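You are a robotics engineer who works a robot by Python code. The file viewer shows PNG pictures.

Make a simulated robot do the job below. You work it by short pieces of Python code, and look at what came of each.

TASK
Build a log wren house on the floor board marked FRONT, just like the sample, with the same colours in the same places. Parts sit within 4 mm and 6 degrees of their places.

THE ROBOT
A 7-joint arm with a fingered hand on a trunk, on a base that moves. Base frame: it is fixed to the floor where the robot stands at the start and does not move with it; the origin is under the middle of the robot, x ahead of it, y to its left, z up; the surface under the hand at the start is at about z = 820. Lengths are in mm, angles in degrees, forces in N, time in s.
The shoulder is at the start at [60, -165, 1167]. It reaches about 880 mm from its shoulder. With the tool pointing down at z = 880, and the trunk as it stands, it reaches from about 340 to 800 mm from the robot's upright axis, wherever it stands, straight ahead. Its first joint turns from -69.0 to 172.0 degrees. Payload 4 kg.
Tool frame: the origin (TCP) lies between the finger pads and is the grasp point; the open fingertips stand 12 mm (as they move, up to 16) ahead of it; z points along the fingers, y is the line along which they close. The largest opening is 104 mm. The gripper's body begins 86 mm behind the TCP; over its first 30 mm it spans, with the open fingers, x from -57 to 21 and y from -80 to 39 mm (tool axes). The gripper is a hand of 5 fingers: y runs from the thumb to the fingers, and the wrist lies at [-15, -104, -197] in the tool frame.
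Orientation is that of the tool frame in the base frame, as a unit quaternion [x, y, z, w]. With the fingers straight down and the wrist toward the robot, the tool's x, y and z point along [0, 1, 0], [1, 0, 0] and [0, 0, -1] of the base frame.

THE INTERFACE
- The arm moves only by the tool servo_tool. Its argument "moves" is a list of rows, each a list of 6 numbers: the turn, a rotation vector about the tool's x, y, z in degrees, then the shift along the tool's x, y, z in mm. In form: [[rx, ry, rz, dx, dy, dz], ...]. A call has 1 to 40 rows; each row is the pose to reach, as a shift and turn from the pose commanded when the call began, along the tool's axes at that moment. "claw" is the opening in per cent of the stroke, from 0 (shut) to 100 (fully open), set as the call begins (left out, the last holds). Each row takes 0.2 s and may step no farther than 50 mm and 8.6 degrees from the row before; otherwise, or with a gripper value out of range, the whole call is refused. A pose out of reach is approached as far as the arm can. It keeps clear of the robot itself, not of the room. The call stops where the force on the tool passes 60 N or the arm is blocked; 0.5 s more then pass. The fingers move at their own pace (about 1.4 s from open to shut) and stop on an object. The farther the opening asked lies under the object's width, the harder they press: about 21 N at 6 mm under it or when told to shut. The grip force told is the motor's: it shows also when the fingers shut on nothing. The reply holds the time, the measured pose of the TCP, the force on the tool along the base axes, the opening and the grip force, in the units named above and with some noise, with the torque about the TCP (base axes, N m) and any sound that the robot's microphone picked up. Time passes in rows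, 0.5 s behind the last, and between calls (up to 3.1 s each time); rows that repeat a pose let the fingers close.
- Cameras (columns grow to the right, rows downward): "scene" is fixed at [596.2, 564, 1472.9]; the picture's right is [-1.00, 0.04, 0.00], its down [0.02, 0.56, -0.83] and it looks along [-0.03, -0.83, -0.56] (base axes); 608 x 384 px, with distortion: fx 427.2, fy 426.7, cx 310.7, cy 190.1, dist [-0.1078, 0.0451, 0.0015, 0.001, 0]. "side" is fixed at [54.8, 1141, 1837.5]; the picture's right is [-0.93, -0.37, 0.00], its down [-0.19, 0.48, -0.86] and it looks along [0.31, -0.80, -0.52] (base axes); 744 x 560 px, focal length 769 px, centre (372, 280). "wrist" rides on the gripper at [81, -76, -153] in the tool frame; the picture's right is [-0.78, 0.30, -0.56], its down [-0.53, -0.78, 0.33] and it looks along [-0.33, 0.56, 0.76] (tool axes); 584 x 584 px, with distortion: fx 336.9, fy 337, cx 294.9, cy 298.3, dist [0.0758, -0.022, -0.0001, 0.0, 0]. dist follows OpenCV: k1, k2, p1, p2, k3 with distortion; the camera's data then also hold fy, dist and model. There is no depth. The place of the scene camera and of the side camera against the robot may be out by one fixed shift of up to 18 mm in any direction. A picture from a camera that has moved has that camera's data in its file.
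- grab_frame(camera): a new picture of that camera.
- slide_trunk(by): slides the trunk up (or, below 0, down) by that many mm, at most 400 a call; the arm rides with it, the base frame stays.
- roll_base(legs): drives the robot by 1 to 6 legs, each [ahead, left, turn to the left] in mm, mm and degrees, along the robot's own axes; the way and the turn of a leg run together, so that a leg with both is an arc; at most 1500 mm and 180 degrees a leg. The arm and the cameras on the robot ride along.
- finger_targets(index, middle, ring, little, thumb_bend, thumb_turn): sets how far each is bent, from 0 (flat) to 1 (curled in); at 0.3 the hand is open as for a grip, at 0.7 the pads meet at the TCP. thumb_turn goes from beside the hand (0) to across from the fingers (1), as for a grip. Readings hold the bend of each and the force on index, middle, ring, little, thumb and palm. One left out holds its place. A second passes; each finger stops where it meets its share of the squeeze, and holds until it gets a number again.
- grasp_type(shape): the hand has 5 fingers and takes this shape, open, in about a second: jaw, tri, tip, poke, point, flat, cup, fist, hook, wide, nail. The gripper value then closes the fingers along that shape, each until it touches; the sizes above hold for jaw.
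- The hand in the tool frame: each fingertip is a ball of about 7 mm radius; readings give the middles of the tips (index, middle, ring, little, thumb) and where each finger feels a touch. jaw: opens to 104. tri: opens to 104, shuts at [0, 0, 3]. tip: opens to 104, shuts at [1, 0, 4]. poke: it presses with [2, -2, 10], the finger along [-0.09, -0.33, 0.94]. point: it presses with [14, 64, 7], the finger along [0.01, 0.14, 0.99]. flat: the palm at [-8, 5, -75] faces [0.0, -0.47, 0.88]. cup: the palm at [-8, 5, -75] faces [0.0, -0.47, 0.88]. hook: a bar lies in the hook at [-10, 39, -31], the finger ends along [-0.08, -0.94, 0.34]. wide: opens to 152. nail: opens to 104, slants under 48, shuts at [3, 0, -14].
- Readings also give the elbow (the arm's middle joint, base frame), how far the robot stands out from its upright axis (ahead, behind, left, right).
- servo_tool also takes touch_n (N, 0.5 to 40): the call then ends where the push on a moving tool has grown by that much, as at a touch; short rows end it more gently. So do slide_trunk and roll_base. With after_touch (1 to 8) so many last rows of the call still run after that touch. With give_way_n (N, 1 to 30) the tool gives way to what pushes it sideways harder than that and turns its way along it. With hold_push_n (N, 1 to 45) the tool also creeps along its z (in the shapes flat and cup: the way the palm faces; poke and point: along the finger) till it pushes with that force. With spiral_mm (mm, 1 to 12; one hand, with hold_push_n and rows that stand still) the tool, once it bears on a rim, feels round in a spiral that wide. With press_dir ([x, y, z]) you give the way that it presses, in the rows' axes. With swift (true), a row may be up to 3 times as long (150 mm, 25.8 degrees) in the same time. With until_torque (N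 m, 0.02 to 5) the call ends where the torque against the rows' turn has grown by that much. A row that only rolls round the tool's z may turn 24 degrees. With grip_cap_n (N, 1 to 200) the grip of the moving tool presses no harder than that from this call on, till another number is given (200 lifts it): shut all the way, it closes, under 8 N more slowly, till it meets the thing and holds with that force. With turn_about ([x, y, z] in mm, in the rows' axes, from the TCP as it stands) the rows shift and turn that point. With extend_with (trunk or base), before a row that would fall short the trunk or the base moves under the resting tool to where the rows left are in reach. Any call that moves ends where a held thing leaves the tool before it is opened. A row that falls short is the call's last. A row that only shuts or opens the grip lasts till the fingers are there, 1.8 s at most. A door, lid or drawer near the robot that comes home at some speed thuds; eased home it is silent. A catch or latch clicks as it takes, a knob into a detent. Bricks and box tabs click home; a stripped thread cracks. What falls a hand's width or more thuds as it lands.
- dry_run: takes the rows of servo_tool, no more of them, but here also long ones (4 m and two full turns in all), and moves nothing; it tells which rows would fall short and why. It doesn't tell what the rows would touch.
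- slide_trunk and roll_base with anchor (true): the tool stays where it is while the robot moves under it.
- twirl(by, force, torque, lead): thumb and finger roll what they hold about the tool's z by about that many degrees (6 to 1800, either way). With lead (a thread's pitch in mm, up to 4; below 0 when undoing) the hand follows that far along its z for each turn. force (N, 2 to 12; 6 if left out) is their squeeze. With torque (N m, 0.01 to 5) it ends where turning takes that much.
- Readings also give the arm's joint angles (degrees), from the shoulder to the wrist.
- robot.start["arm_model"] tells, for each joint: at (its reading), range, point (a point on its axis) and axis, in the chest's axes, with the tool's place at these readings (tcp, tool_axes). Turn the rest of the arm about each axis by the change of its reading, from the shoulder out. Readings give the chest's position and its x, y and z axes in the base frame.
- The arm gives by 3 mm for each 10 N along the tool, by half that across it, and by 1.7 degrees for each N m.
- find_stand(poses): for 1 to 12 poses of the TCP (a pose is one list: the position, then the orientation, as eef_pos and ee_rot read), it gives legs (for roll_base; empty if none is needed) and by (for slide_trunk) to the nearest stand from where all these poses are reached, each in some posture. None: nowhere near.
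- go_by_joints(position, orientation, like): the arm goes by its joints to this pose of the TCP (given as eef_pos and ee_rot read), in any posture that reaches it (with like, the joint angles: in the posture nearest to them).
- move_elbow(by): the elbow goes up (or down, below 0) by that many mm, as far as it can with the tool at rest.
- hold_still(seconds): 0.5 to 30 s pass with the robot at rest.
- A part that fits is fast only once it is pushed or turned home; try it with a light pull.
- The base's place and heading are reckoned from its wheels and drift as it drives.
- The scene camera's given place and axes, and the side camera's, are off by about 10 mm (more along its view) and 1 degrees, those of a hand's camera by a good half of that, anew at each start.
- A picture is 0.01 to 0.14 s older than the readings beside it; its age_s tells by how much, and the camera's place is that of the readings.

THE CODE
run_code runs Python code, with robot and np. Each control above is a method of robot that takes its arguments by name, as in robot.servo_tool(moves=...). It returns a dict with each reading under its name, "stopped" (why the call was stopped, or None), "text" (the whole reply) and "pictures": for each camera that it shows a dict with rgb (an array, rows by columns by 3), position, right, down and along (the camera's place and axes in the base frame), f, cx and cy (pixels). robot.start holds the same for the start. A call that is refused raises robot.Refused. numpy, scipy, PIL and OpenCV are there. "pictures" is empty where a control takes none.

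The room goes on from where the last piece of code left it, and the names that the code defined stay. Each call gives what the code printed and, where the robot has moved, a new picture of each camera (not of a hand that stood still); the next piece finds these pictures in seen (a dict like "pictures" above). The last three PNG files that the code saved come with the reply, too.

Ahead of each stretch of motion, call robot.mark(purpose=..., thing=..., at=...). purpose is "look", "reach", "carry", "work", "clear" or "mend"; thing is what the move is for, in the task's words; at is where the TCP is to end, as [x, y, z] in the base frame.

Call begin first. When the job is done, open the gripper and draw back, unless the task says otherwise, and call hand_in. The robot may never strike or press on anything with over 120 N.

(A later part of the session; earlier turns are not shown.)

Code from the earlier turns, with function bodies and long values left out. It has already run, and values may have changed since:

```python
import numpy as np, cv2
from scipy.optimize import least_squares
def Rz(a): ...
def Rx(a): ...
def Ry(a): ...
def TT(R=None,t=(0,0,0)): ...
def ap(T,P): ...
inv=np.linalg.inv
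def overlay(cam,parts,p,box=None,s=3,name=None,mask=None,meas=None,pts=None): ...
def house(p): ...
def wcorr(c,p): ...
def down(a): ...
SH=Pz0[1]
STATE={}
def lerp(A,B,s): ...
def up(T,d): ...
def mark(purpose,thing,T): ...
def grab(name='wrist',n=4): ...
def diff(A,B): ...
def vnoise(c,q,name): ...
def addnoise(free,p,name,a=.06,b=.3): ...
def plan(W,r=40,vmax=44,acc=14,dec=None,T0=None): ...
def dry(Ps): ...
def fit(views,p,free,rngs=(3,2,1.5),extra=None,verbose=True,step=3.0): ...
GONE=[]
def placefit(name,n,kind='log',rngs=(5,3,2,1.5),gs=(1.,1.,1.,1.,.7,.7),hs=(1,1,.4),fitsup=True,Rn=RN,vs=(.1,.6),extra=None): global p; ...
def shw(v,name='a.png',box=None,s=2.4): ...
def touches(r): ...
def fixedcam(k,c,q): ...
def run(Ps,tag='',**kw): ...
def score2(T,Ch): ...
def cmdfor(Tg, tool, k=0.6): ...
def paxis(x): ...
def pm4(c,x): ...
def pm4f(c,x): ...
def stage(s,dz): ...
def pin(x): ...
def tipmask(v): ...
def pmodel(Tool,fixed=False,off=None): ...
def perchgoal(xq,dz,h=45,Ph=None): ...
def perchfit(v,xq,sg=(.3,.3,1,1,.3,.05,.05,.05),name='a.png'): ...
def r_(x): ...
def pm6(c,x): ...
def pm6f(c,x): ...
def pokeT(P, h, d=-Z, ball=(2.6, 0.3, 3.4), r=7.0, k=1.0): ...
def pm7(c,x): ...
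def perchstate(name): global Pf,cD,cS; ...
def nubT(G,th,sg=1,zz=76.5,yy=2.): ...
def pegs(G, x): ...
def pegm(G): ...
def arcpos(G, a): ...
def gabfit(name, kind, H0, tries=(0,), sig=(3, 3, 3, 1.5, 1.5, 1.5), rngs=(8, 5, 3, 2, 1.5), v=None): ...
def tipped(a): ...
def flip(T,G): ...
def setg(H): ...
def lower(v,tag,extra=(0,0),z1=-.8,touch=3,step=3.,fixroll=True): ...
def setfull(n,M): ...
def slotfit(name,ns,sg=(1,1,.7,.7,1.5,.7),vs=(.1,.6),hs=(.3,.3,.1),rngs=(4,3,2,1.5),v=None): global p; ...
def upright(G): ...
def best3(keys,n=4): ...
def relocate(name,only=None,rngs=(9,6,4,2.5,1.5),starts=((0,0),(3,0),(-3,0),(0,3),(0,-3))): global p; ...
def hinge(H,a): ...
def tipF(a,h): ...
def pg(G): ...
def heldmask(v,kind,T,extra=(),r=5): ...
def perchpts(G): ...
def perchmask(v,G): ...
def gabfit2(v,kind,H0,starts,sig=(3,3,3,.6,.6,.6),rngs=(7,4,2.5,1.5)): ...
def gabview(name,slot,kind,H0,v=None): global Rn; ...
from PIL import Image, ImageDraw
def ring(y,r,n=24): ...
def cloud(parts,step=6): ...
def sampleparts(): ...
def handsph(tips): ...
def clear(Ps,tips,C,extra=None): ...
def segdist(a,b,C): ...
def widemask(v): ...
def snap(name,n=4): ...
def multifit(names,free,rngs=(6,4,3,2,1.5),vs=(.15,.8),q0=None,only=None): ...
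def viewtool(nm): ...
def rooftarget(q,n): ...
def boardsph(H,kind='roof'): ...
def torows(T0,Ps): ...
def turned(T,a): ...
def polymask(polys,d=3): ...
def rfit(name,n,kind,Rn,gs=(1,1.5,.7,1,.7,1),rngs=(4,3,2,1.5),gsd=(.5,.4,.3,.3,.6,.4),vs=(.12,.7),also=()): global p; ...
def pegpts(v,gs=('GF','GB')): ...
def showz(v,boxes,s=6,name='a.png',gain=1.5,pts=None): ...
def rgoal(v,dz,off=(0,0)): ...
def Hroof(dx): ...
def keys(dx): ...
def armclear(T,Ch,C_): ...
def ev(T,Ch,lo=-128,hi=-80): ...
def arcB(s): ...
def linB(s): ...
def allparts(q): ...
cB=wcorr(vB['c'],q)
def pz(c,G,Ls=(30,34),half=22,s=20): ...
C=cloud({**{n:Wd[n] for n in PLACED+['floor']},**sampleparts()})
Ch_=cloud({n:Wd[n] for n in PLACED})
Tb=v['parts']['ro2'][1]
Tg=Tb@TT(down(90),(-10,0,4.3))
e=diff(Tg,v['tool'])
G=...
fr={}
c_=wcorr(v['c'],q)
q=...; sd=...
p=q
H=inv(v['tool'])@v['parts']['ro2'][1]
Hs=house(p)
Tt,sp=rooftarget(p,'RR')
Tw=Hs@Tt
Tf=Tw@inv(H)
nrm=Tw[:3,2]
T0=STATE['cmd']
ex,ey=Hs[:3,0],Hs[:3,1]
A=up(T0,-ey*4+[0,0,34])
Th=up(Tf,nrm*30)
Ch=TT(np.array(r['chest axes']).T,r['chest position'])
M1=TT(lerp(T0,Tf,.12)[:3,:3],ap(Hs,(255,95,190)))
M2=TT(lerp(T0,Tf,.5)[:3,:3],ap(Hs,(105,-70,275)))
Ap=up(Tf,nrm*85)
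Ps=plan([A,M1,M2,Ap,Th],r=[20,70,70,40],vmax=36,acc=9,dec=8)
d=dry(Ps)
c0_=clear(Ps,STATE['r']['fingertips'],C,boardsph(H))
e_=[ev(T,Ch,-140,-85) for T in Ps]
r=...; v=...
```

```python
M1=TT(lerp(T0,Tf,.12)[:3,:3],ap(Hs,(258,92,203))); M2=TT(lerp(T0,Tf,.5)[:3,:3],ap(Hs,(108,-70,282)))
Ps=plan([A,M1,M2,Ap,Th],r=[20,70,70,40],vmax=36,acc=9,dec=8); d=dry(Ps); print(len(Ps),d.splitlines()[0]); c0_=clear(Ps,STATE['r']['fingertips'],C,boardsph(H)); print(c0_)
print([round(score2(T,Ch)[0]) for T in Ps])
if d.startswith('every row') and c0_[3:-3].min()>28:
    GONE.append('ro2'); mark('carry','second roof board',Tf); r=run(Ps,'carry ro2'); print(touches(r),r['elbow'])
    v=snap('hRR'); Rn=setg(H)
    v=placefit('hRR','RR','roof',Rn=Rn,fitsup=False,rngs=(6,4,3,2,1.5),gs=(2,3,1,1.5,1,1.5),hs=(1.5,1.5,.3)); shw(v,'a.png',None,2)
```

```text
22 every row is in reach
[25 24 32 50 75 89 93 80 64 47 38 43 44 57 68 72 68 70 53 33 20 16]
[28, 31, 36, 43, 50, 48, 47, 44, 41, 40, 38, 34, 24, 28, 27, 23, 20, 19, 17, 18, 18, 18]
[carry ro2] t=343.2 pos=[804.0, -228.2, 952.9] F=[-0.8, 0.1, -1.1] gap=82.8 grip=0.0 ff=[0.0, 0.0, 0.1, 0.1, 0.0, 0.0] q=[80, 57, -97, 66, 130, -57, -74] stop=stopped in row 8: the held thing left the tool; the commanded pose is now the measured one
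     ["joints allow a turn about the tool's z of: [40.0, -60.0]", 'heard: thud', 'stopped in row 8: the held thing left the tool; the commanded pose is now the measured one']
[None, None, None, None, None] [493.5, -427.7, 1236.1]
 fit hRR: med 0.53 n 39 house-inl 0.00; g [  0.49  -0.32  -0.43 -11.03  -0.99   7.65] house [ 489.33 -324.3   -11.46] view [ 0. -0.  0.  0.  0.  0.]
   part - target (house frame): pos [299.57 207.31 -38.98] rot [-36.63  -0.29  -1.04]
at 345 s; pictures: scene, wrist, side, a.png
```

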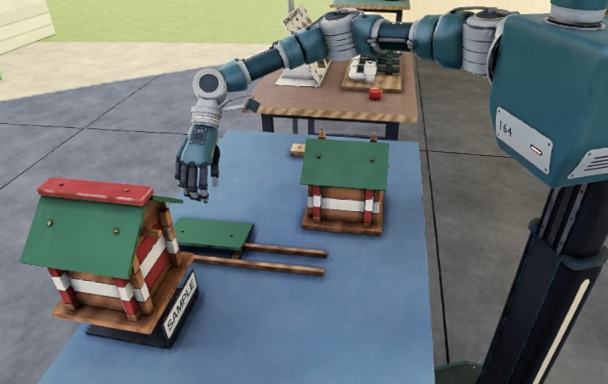

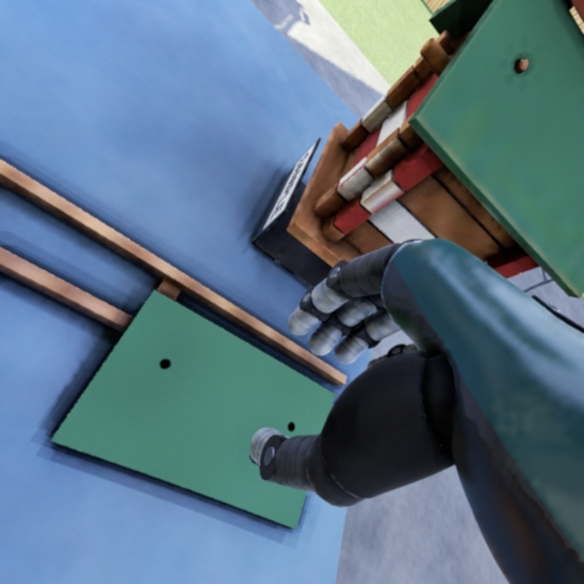

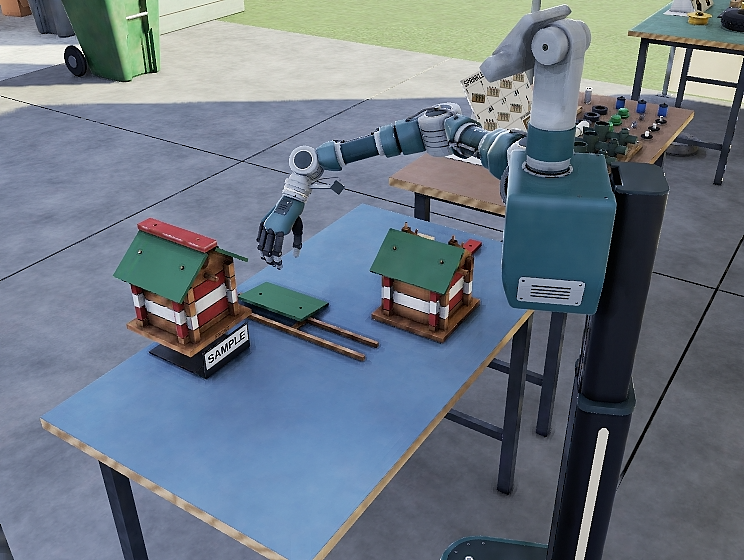

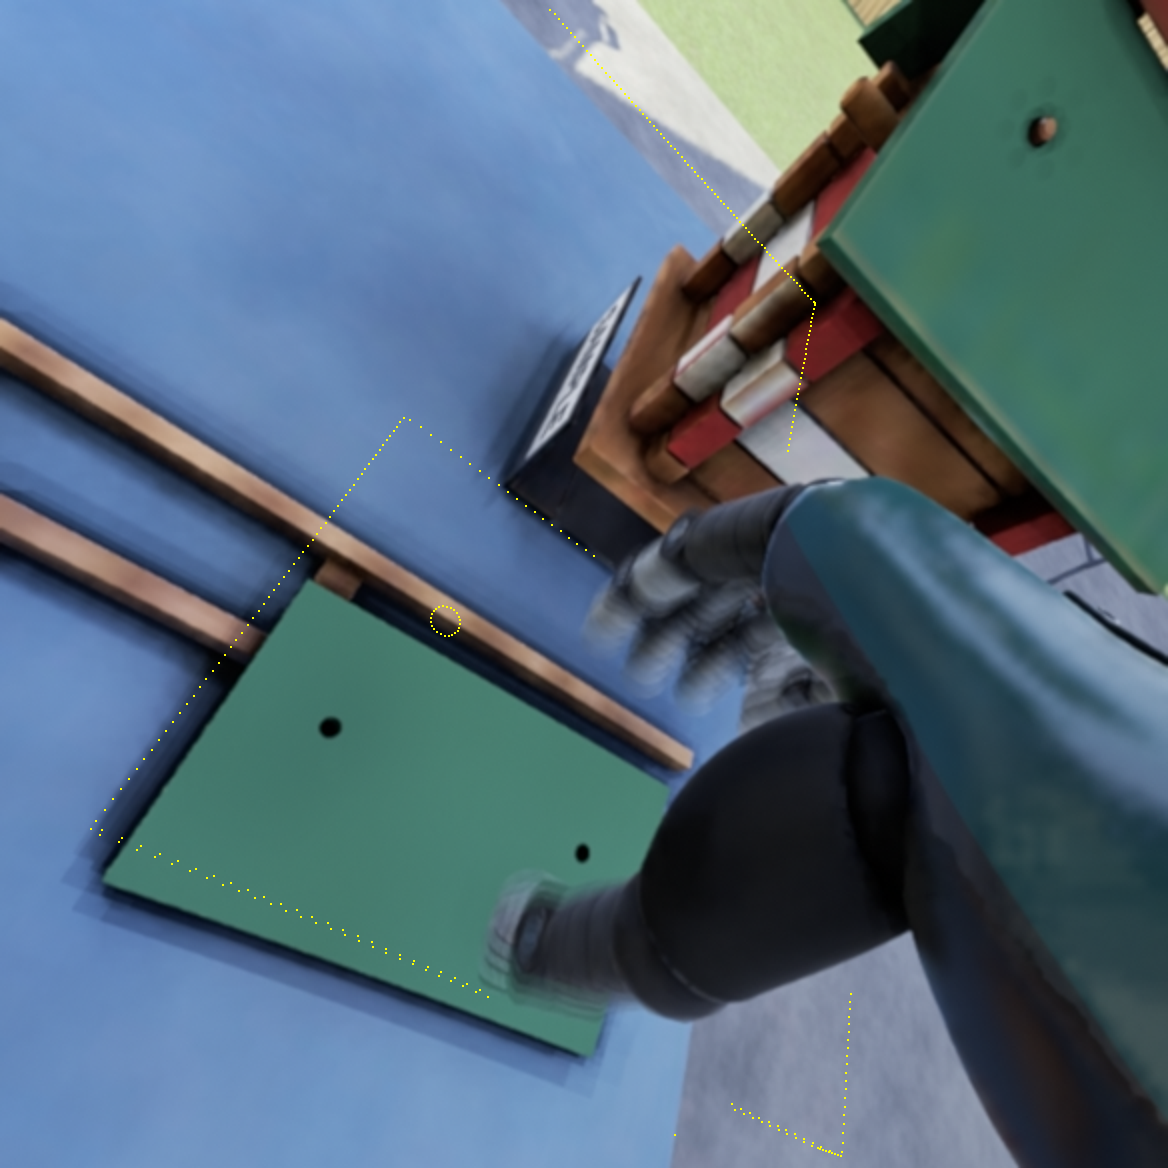

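```python
GONE.remove('ro2')
v=snap('fro2'); r=STATE['r']
M_=polymask([[(240,420),(300,425),(330,380),(380,335),(275,345),(280,300),(330,262),(415,238),(445,238),(584,335),(584,584),(494,584),(455,475),(345,512),(240,490)]],5); v['mask']=M_
c_=wcorr(v['c'],p)
def bpose(q): return TT(Rz(q['ba'])@Ry(q['bp'])@Rx(q['br']),(q['bx'],q['by'],q['bz']))
def fparts(q):
    d=allparts(q); d['ro2']=('roof',bpose(q)); return d
# first guess from corners and holes
uv=np.array([(155,290),(52,440),(295,529),(165,363.5),(291,426.5)]); Pm=np.array([(-95,56,8),(-95,-56,8),(95,-56,8),(-60,10.9,8),(60,10.9,8)])
f=lambda x:(c_.proj(ap(TT(Rz(x[3])@Ry(x[4])@Rx(x[5]),x[:3]),Pm))-uv).ravel()
S=least_squares(f,[830,-220,830,-12,0,8]); print(S.x,np.abs(S.fun).max())
q=dict(p,**dict(zip(['bx','by','bz','ba','bp','br'],S.x))); fr={}; addnoise(fr,q,'fro2',.1,.6); fr.update({k:(None,3) for k in['bx','by','bz','ba','bp','br']})
sc=fixedcam('scene',grab('scene',4),p); sd_=fixedcam('side',grab('side',4),p)
q,sd=fit([dict(cam=lambda q:vnoise(c_,q,'fro2'),parts=fparts,mask=v['mask'])],q,fr,rngs=(4,3,2,1.5),verbose=False,step=2.5); print(sd['med'],sd['inl'],sd['n'],{k:(round(q[k],2),round(sd[k],2)) for k in fr})
overlay(vnoise(c_,q,'fro2'),fparts(q),q,None,2,'a.png',mask=v['mask'])
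overlay(sc,fparts(q),q,(150,190,350,290),8,'b.png'); overlay(sd_,fparts(q),q,(220,265,400,375),8,'c.png')
Tb=bpose(q); print(ap(Tb,[(-95,56,0),(95,56,0),(-95,-56,0),(95,-56,0)]),p['zt'])
```

```text
[ 822.44 -228.52  827.88  -10.57   -0.42    9.31] 0.4802385217181495
0.2353546163875414 881 1056 {'fro2_0': (np.float64(0.01), np.float64(0.05)), 'fro2_1': (np.float64(0.01), np.float64(0.04)), 'fro2_2': (np.float64(0.02), np.float64(0.04)), 'fro2_3': (np.float64(-0.61), np.float64(0.27)), 'fro2_4': (np.float64(-0.71), np.float64(0.28)), 'fro2_5': (np.float64(-0.09), np.float64(0.27)), 'bx': (np.float64(820.86), np.float64(0.27)), 'by': (np.float64(-229.59), np.float64(0.32)), 'bz': (np.float64(829.49), np.float64(0.42)), 'ba': (np.float64(-10.4), np.float64(0.1)), 'bp': (np.float64(-0.32), np.float64(0.47)), 'br': (np.float64(9.3), np.float64(0.93))}
[[ 737.35 -158.08  838.  ]
 [ 924.22 -192.38  839.08]
 [ 717.49 -266.81  819.91]
 [ 904.37 -301.11  820.98]] 821.4126562798758
at 346 s; pictures: a.png, b.png, c.png
```

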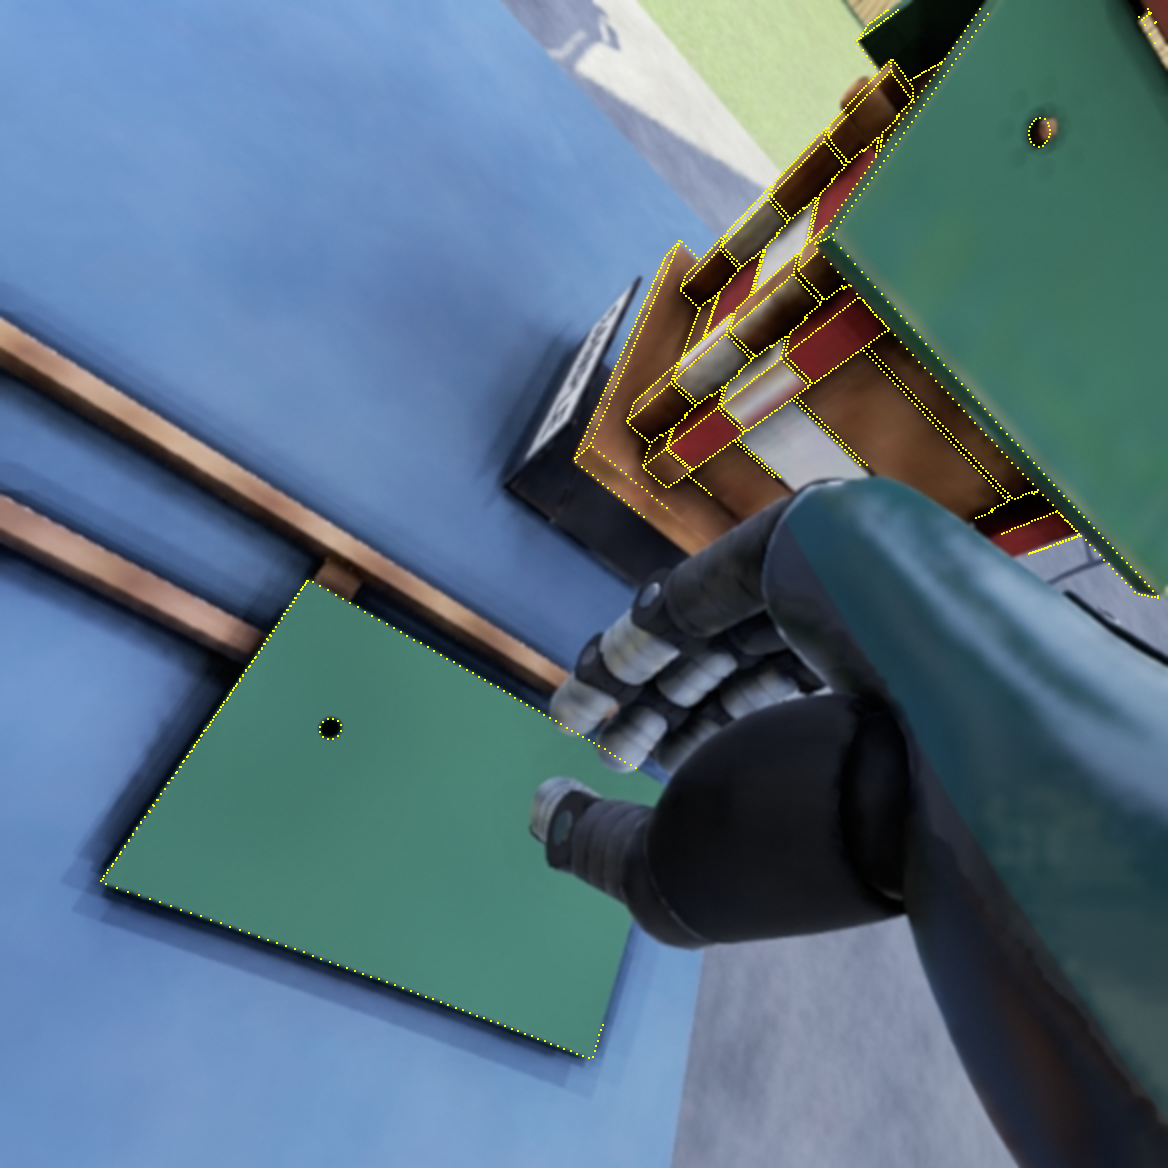

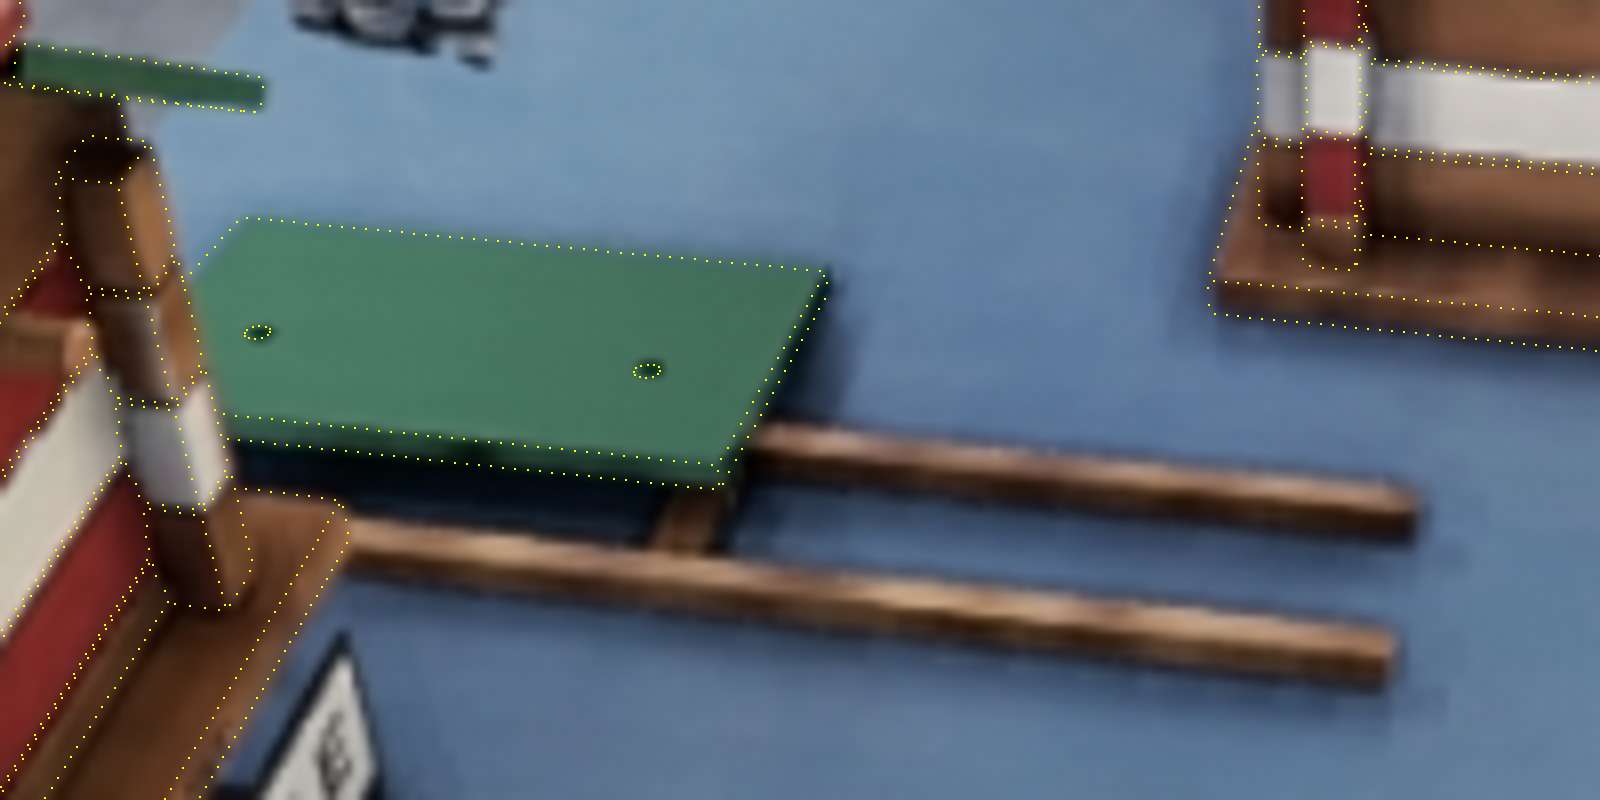

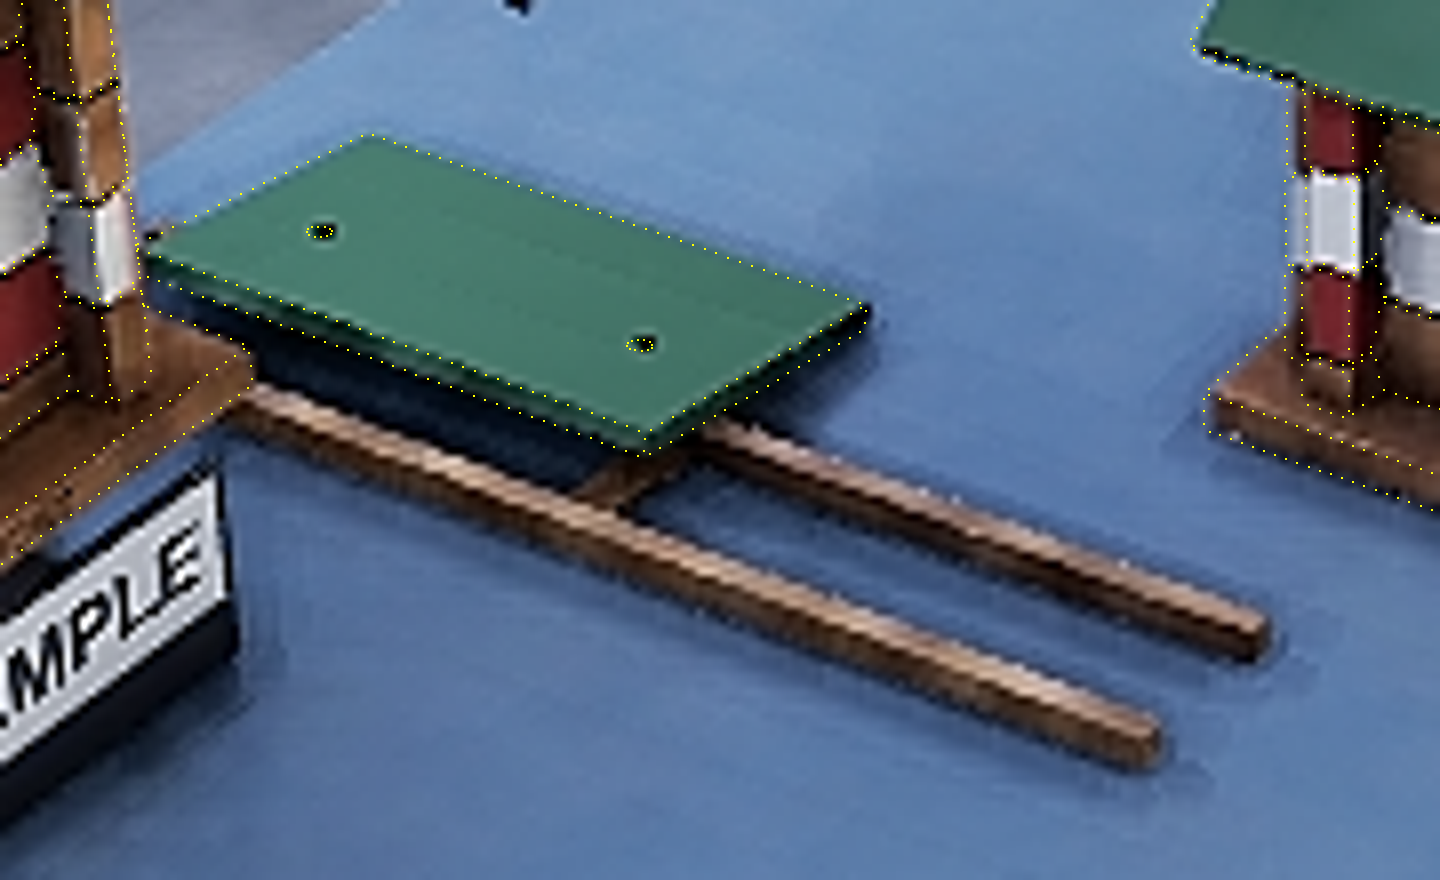

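```python
p=q; camF=vnoise(c_,p,'fro2'); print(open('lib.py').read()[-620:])
F=TT(Rz(-12.5),(820,-229,0))
def orthoF(cam,z,xs,ys,s=4,name='a.png'):
    X,Y=np.meshgrid(np.arange(xs[0],xs[1],1/s),np.arange(ys[1],ys[0],-1/s)); P=ap(F,np.c_[X.ravel(),Y.ravel(),np.full(X.size,z)]); uv=cam.proj(P).reshape(*X.shape,2).astype(np.float32)
    im=cv2.remap(np.asarray(cam.img,np.float32),uv[...,0],uv[...,1],cv2.INTER_CUBIC); I=Image.fromarray(np.clip(im*1.2,0,255).astype(np.uint8)); d=ImageDraw.Draw(I)
    for y in range(int(np.ceil(ys[0]/20)*20),ys[1],20): yy=(ys[1]-y)*s; d.line([0,yy,I.width,yy],fill=(255,255,0),width=1) if y%20==0 else None; d.text((2,yy+1),str(y),fill='white')
    for x in range(int(np.ceil(xs[0]/50)*50),xs[1],50): d.text(((x-xs[0])*s,2),'|'+str(x),fill='white')
    I.save(name)
orthoF(camF,p['zr'],(-290,150),(-70,130),4,'a.png')
orthoF(vnoise(cB,p,'postroll'),p['zr'],(-290,150),(-70,130),4,'b.png')
```

```text
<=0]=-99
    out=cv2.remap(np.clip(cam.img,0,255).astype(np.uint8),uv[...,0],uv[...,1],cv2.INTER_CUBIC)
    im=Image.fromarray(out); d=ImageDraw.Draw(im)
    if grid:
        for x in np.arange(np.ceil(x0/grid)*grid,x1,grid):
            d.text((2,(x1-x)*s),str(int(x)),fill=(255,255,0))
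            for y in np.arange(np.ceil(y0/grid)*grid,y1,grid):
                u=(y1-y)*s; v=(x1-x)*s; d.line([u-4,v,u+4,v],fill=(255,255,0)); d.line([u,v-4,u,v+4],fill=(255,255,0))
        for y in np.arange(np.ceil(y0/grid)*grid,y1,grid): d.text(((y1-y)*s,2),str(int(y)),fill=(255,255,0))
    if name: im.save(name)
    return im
at 346 s; pictures: a.png, b.png
```

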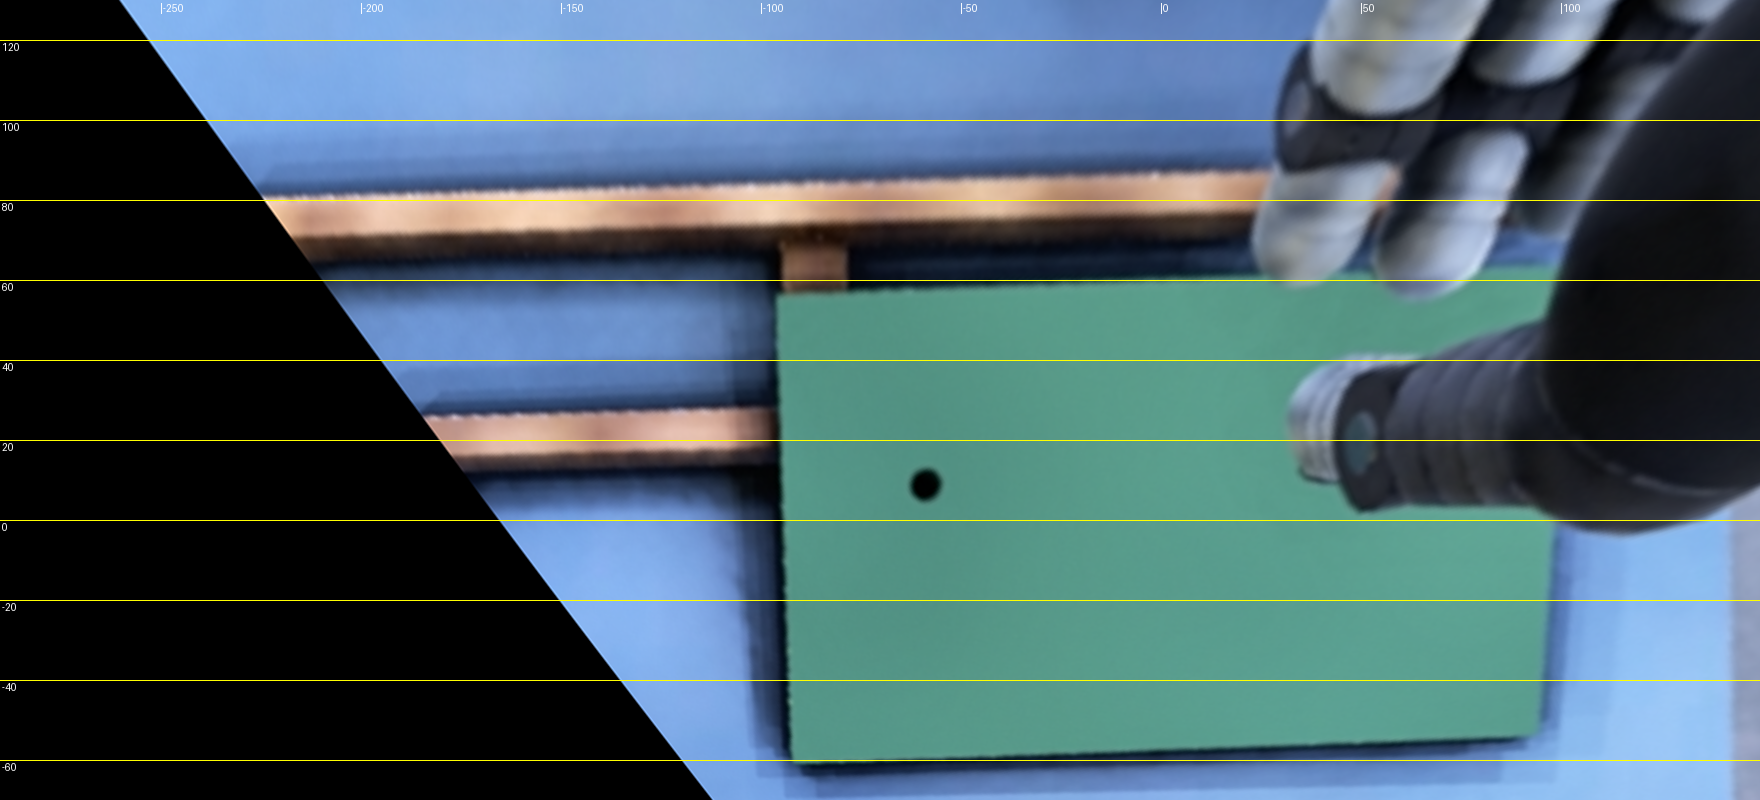

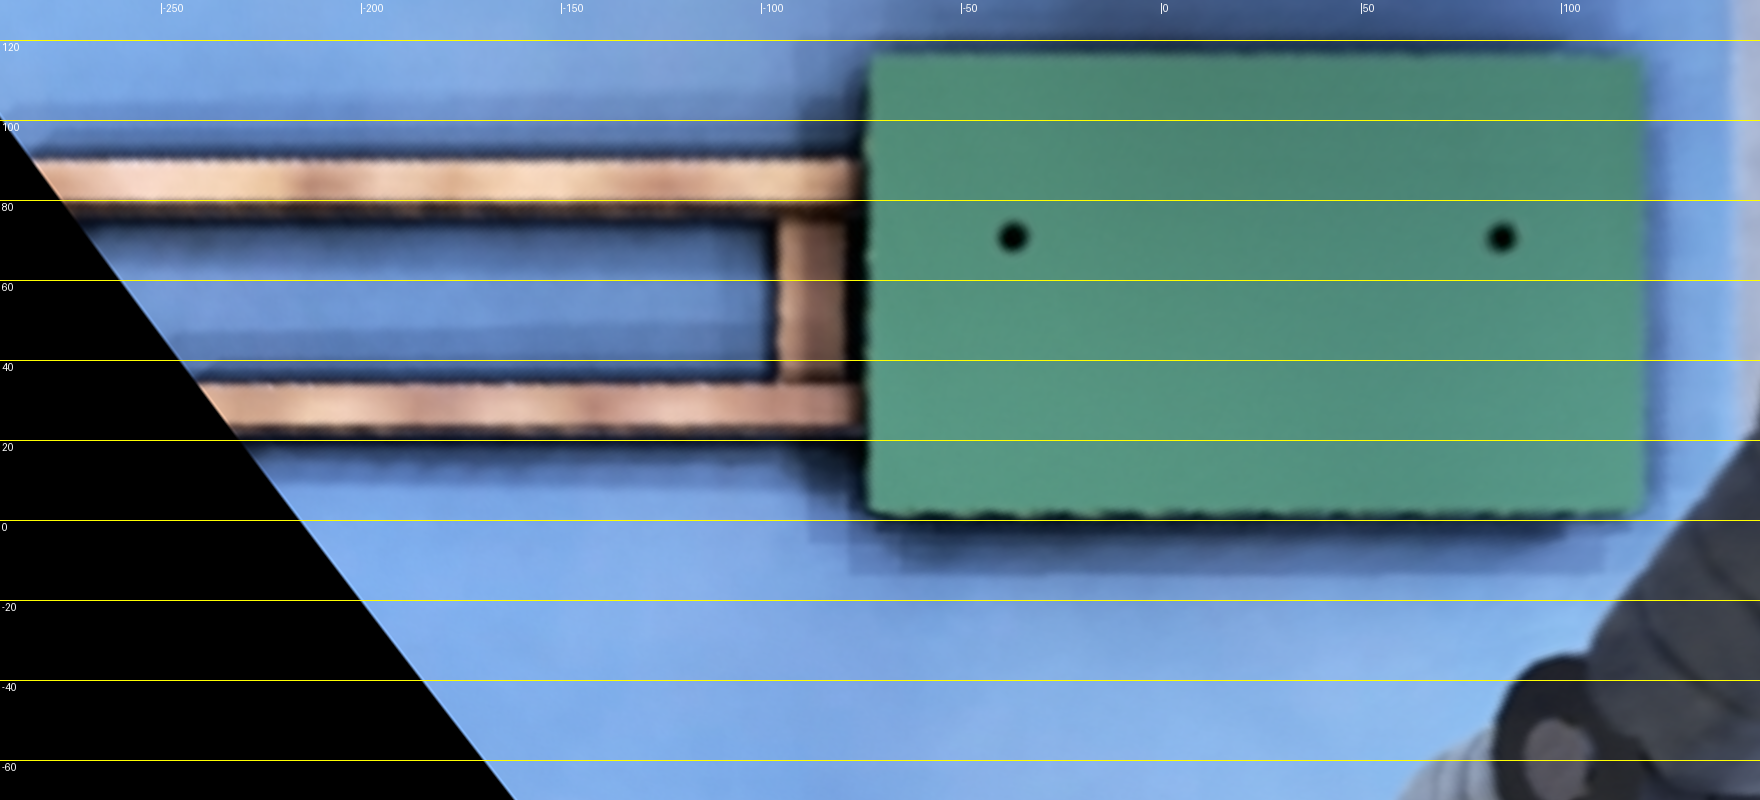

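```python
Tb=bpose(p); low=ap(Tb,(-4,-56,8)); Rb=Rz(p['ba']); eyb=Rb[:,1]; print(low,p['zt'])
def thumbT(push,h,tilt,tip=(0,-70,-4)):
    R=Rb@Rx(tilt)@down(90); P=low+eyb*(push-7.2); P[2]=p['zt']+h
    return TT(R,P-R@np.array(tip,float))
Th=thumbT(-6,32,9); tipsO=[[6.1,69.4,-3.3],[-11,70,-1.9],[-27,70.1,-6],[-41.6,64.2,-23.8],[0,-70.5,-3.9]]
seq=[Th,thumbT(-4,9,9),thumbT(23,9,9),thumbT(31,15,5),thumbT(41,16,0)]
print([ev(T,Ch,-110,-88) for T in seq]); print(clear(seq,tipsO,C)); print([np.round(ap(T,tipsO)[:,2]-p['zt'],1) for T in seq])
Ps=plan([Th],acc=10,dec=8); Ps=plan([up(Th,25),Th],r=15,acc=9,dec=8); print(len(Ps),dry(Ps))
```

```text
[ 806.72 -284.5   828.32] 821.4126562798758
[(22, 113), (21, 96), (17, 99), (24, 104), (30, 107)]
[69 73 48 37 25]
[array([53.1, 51.8, 55.9, 72.5, 31.8]), array([30.1, 28.8, 32.9, 49.5,  8.8]), array([30.1, 28.8, 32.9, 49.5,  8.8]), array([26.5, 25.1, 29.2, 46.4, 14.9]), array([15.3, 13.9, 18. , 35.8, 15.9])]
7 every row is in reach
fingertips at the last pose, as now bent (base frame): [[812.0, -220.0, 857.0], [828.0, -225.0, 857.0], [845.0, -223.0, 862.0], [858.0, -235.0, 873.0], [813.0, -245.0, 855.0]]
at 346 s; pictures: scene, wrist, side
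```

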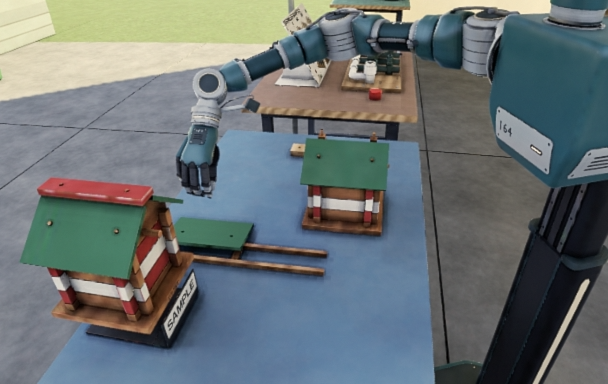

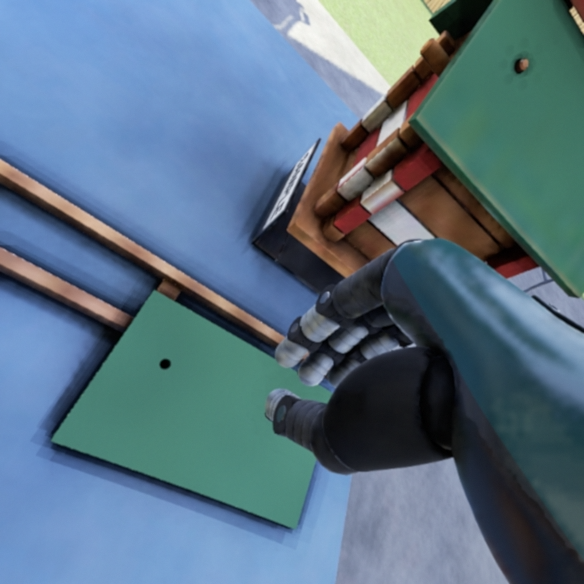

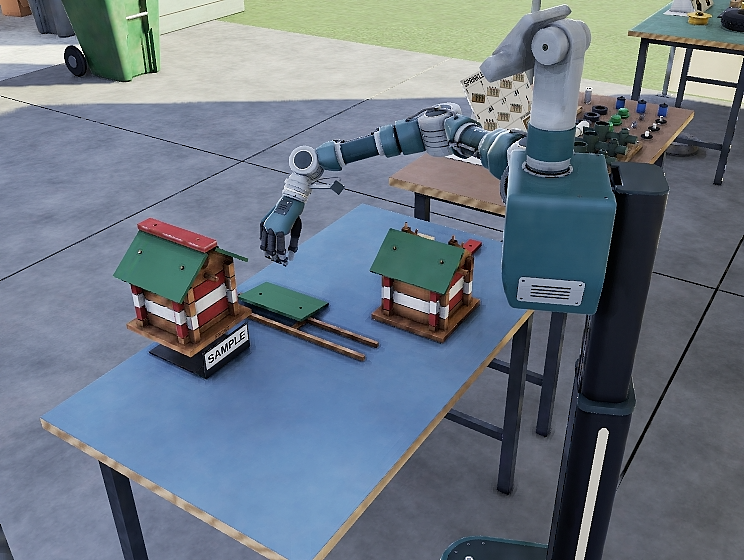

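```python
Th=thumbT(-6,38,9); Ps=plan([up(Th,25),Th],r=15,acc=7,dec=6); print(len(Ps))
mark('mend','second roof board',thumbT(41,16,0))
r=run(Ps,'hover fallen',claw=125/152*100); el=np.array(r['elbow']); wr=ap(STATE['T'],(-15,-104,-197)); sh=ap(TT(np.array(r['chest axes']).T,r['chest position']),SH)
print(el,segdist(sh,el,Ch_),segdist(el,wr,Ch_),r['fingertips'])
def bfit(name,sg=(2,2,1,1,.5,1),rngs=(6,4,3,2,1.5)):
    global p
    v=snap(name); c_=wcorr(v['c'],p); q=dict(p); fr={}; addnoise(fr,q,name,.1,.6); ks=['bx','by','bz','ba','bp','br']; fr.update({k:(None,s) for k,s in zip(ks,sg)})
    q,sd=fit([dict(cam=lambda q:vnoise(c_,q,name),parts=fparts,mask=v['mask'])],q,fr,rngs=rngs,verbose=False,step=2.5); p=q
    v=viewtool(name); v['parts']=fparts(p); print(' fit',name,round(sd['med'],2),sd['inl'],sd['n'],np.array([p[k] for k in ks]),'view',np.array([p[f'{name}_{j}'] for j in range(6)]))
    print('   corners over table',ap(bpose(p),[(-95,56,0),(95,56,0),(-95,-56,0),(95,-56,0)])[:,2]-p['zt'],'board in tool',(inv(v['tool'])@bpose(p))[:3,3]); return v
v=bfit('hf2'); shw(v,'a.png',None,2)
```

```text
8
[hover fallen] t=347.7 pos=[815.8, -230.0, 865.5] F=[1.0, 0.3, -0.2] gap=124.0 grip=0.0 ff=[0.0, 0.0, 0.0, 0.0, 0.1, 0.0] q=[65, 48, -87, 46, 140, -60, -94] stop=None
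     ["joints allow a turn about the tool's z of: [50.0, -20.0]"]
     meas-cmd [-1.13 -1.13 -0.91] [-0.01  0.04 -0.3 ]
[ 506.7 -388.9 1172.7] 144.07559864482758 111.65497585244445 [[6.1, 68.6, -2.9], [-10.9, 68.8, -2.7], [-28.0, 70.0, -4.3], [-41.4, 65.0, -23.8], [-0.1, -69.3, -4.1]]
 fit hf2 0.42 760 1199 [ 820.64 -229.64  829.45  -10.42   -0.25    9.39] view [-0.01 -0.09  0.02  0.55  0.59 -0.21]
   corners over table [16.77 17.58 -1.5  -0.69] board in tool [-4.37 -4.   36.46]
at 348 s; pictures: scene, wrist, side, a.png
```

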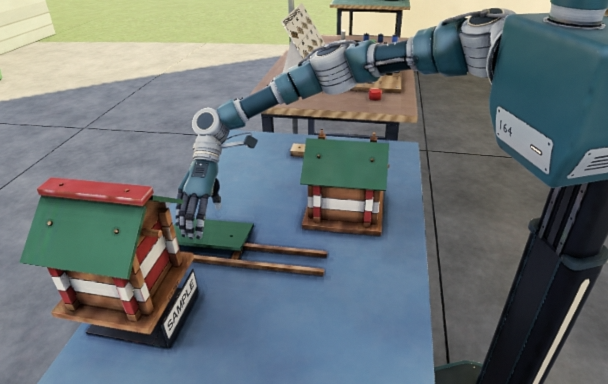

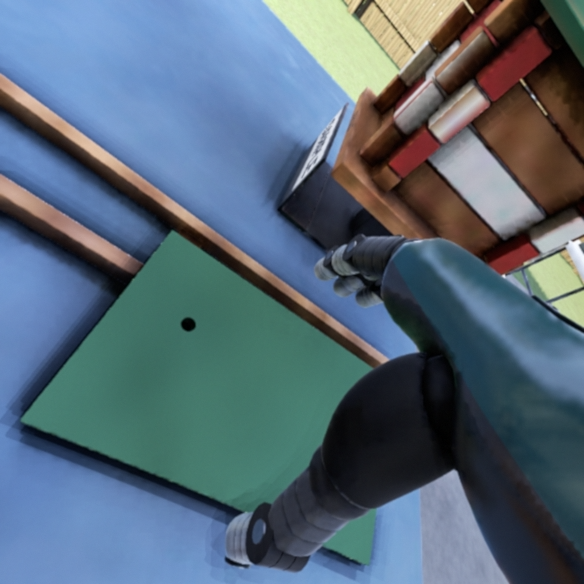

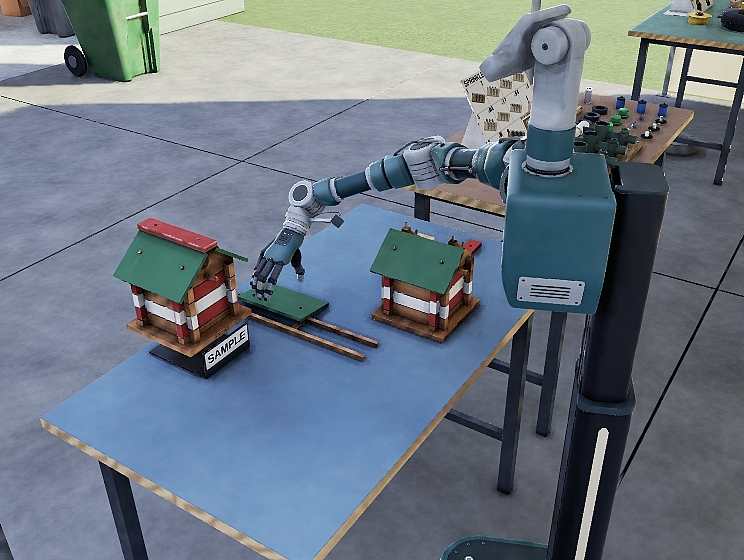

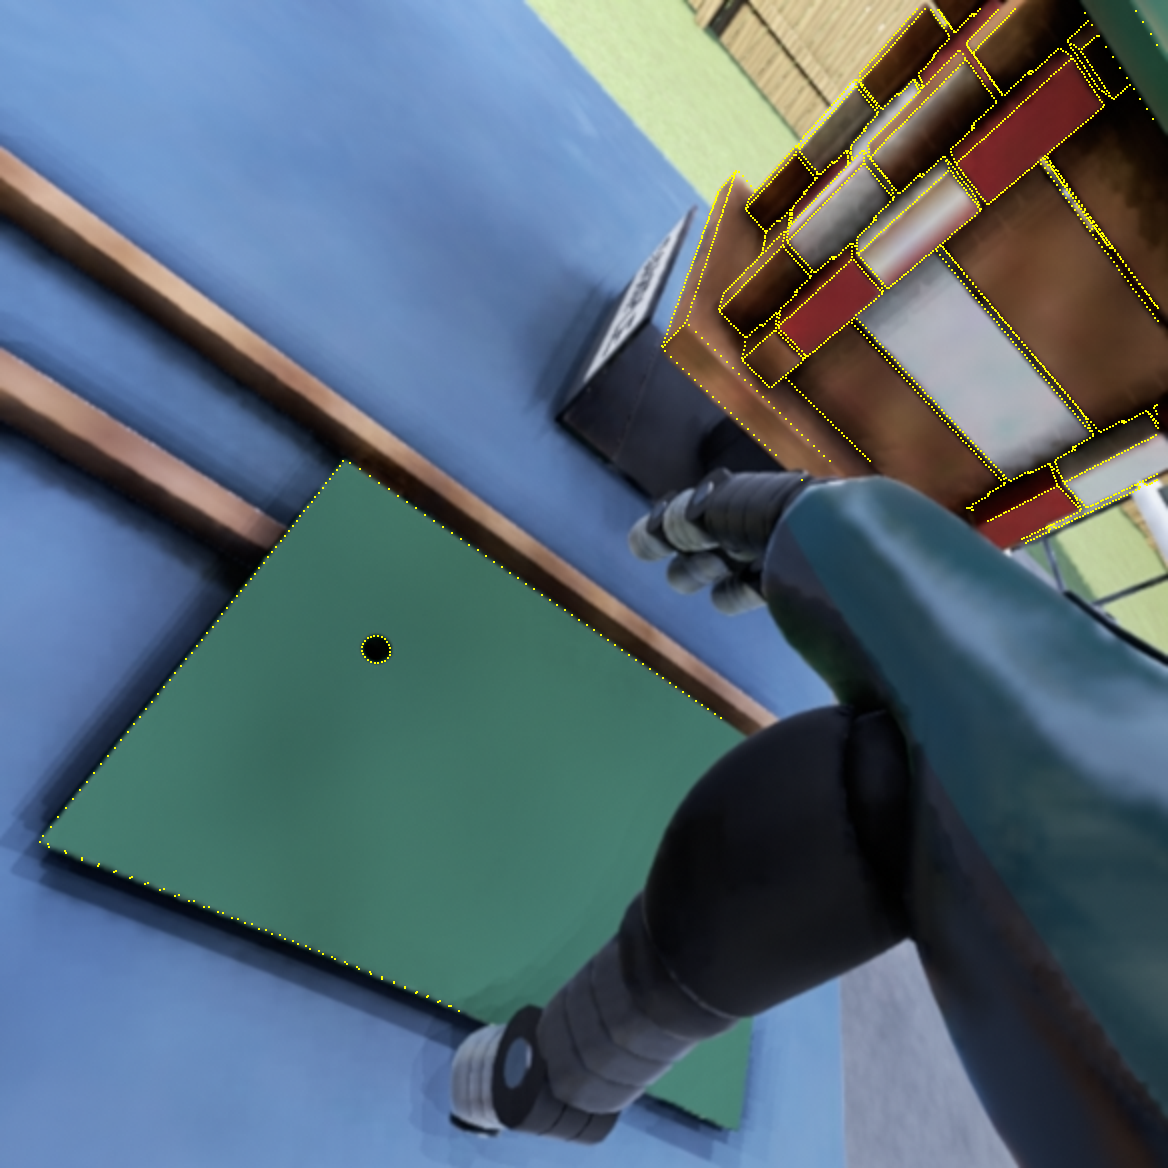

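```python
Tb=bpose(p); low=ap(Tb,(-4,-56,8)); Rb=Rz(p['ba']); eyb=Rb[:,1]; zt_=p['zt']-.6; tip=STATE['r']['fingertips'][4]
def thumbT(push,h,tilt):
    R=Rb@Rx(tilt)@down(90); P=low+eyb*(push-7.2); P[2]=zt_+h
    return STATE['cmd']@inv(v['tool'])@TT(R,P-R@np.array(tip,float))
seq=[(-6,28,9),(-5.5,18,9),(-4.5,11,9),(-2,8.8,9),(3,8.6,9),(10,8.6,9),(17,8.6,9),(23,9,8.5),(28,12.5,6.5),(33,15.5,4),(38,16.5,1.5),(41,16.5,0)]
Ps=[thumbT(*a) for a in seq]; print(dry(Ps).splitlines()[0])
r=run(Ps,'push',touch_n=3.5); print(touches(r),r['fingertips'],r['elbow'])
```

```text
every row is in reach
[push] t=351.4 pos=[823.4, -183.6, 833.7] F=[0.5, -0.2, 1.0] gap=124.0 grip=0.0 ff=[0.0, 0.0, 0.1, 0.0, 0.7, 0.0] q=[67, 40, -92, 45, 130, -54, -84] stop=None
     ['touch: [-, -, -, -, [0.8, -68.8, 3.4]]', "joints allow a turn about the tool's z of: [30.0, -20.0]"]
     meas-cmd [-2.43 -2.21  0.27] [ 0.1  -0.29 -0.26]
[None, None, None, None, [0.8, -68.8, 3.4]] [[6.1, 68.6, -2.9], [-10.9, 68.8, -2.7], [-28.0, 70.0, -4.3], [-41.4, 65.0, -23.8], [-0.4, -70.2, -3.4]] [531.1, -351.7, 1165.7]
at 351 s; pictures: scene, wrist, side
```

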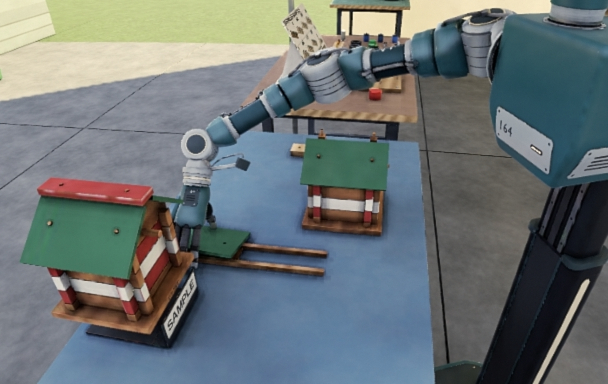

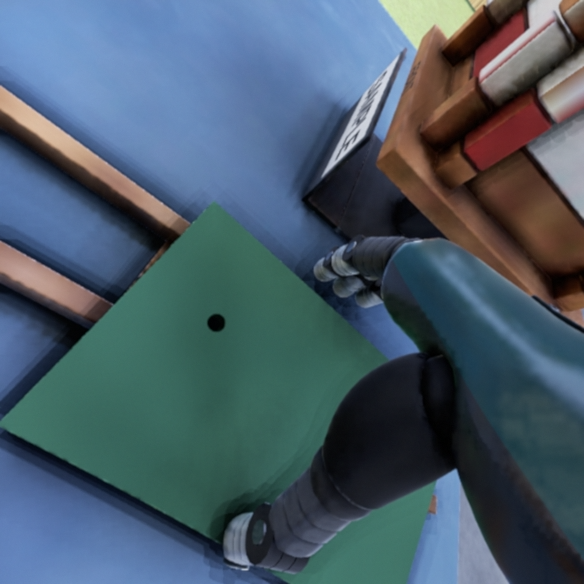

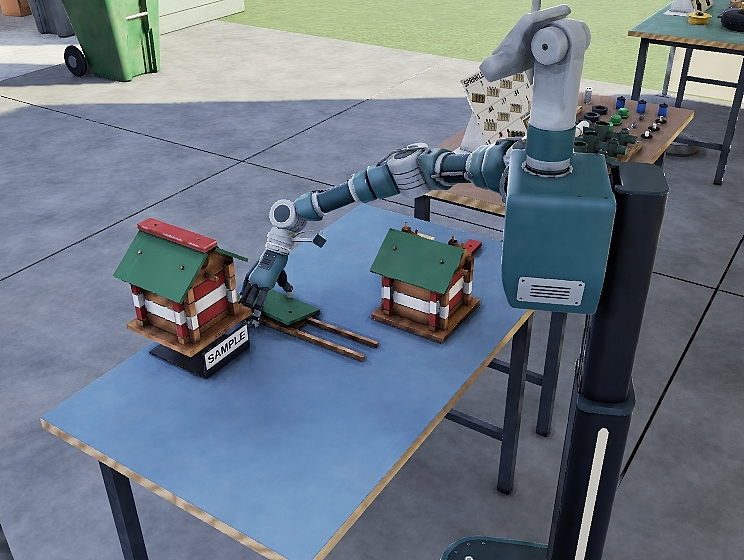

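```python
v=snap('pf2'); c_=wcorr(v['c'],p)
uv=np.array([(214.5,201.5),(-1.5,426),(215.5,323)]); Pm=np.array([(-95,56,8),(-95,-56,8),(-60,10.9,8)])
def lineres(T,a,b,u):
    A,B=c_.proj(ap(T,a)),c_.proj(ap(T,b)); n=np.array([-(B-A)[1],(B-A)[0]]); return (np.array(u)-A)@n/np.linalg.norm(n)
def f(x):
    T=TT(Rz(x[3])@Ry(x[4])@Rx(x[5]),x[:3])
    return np.r_[(c_.proj(ap(T,Pm))-uv).ravel(),lineres(T,(0,56,8),(70,56,8),(380,352)),lineres(T,(-40,-56,8),(0,-56,8),(200,540)),lineres(T,(95,-56,8),(95,0,8),(420,535)),x[4]*2]
S=least_squares(f,[825,-200,830,-16,0,10]); print(S.x,S.fun)
p.update(dict(zip(['bx','by','bz','ba','bp','br'],S.x)))
v=bfit('pf2',rngs=(4,3,2,1.5)); shw(v,'a.png',None,2)
print(ap(inv(F)@bpose(p),[(-95,56,0),(95,56,0),(-95,-56,0),(95,-56,0),(0,0,0)]), ap(inv(F)@v['tool'],STATE['r']['fingertips']))
orthoF(v['cam'],p['zr'],(-200,150),(-50,130),4,'b.png')
```

```text
[ 828.99 -205.89  833.59  -17.17    0.75   13.98] [ 0.49  0.46 -1.84 -0.58 -0.4   2.79 -0.58  3.09 -1.36  1.51]
 fit pf2 0.31 692 927 [ 828.05 -203.53  834.17  -16.51    0.96   13.87] view [-0.03 -0.04  0.16 -0.54  1.06  0.33]
   corners over table [27.76 24.58  0.92 -2.26] board in tool [ -7.12 -18.53   0.25]
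[[-88.39  87.47 849.18]
 [101.12  74.19 846.  ]
 [-96.44 -20.97 822.34]
 [ 93.07 -34.25 819.16]
 [  2.34  26.61 834.17]] [[-13.87 113.23 837.41]
 [  3.12 114.01 837.27]
 [ 20.16 115.79 838.93]
 [ 33.65 111.22 858.47]
 [ -2.62 -25.27 837.71]]
at 351 s; pictures: a.png, b.png
```

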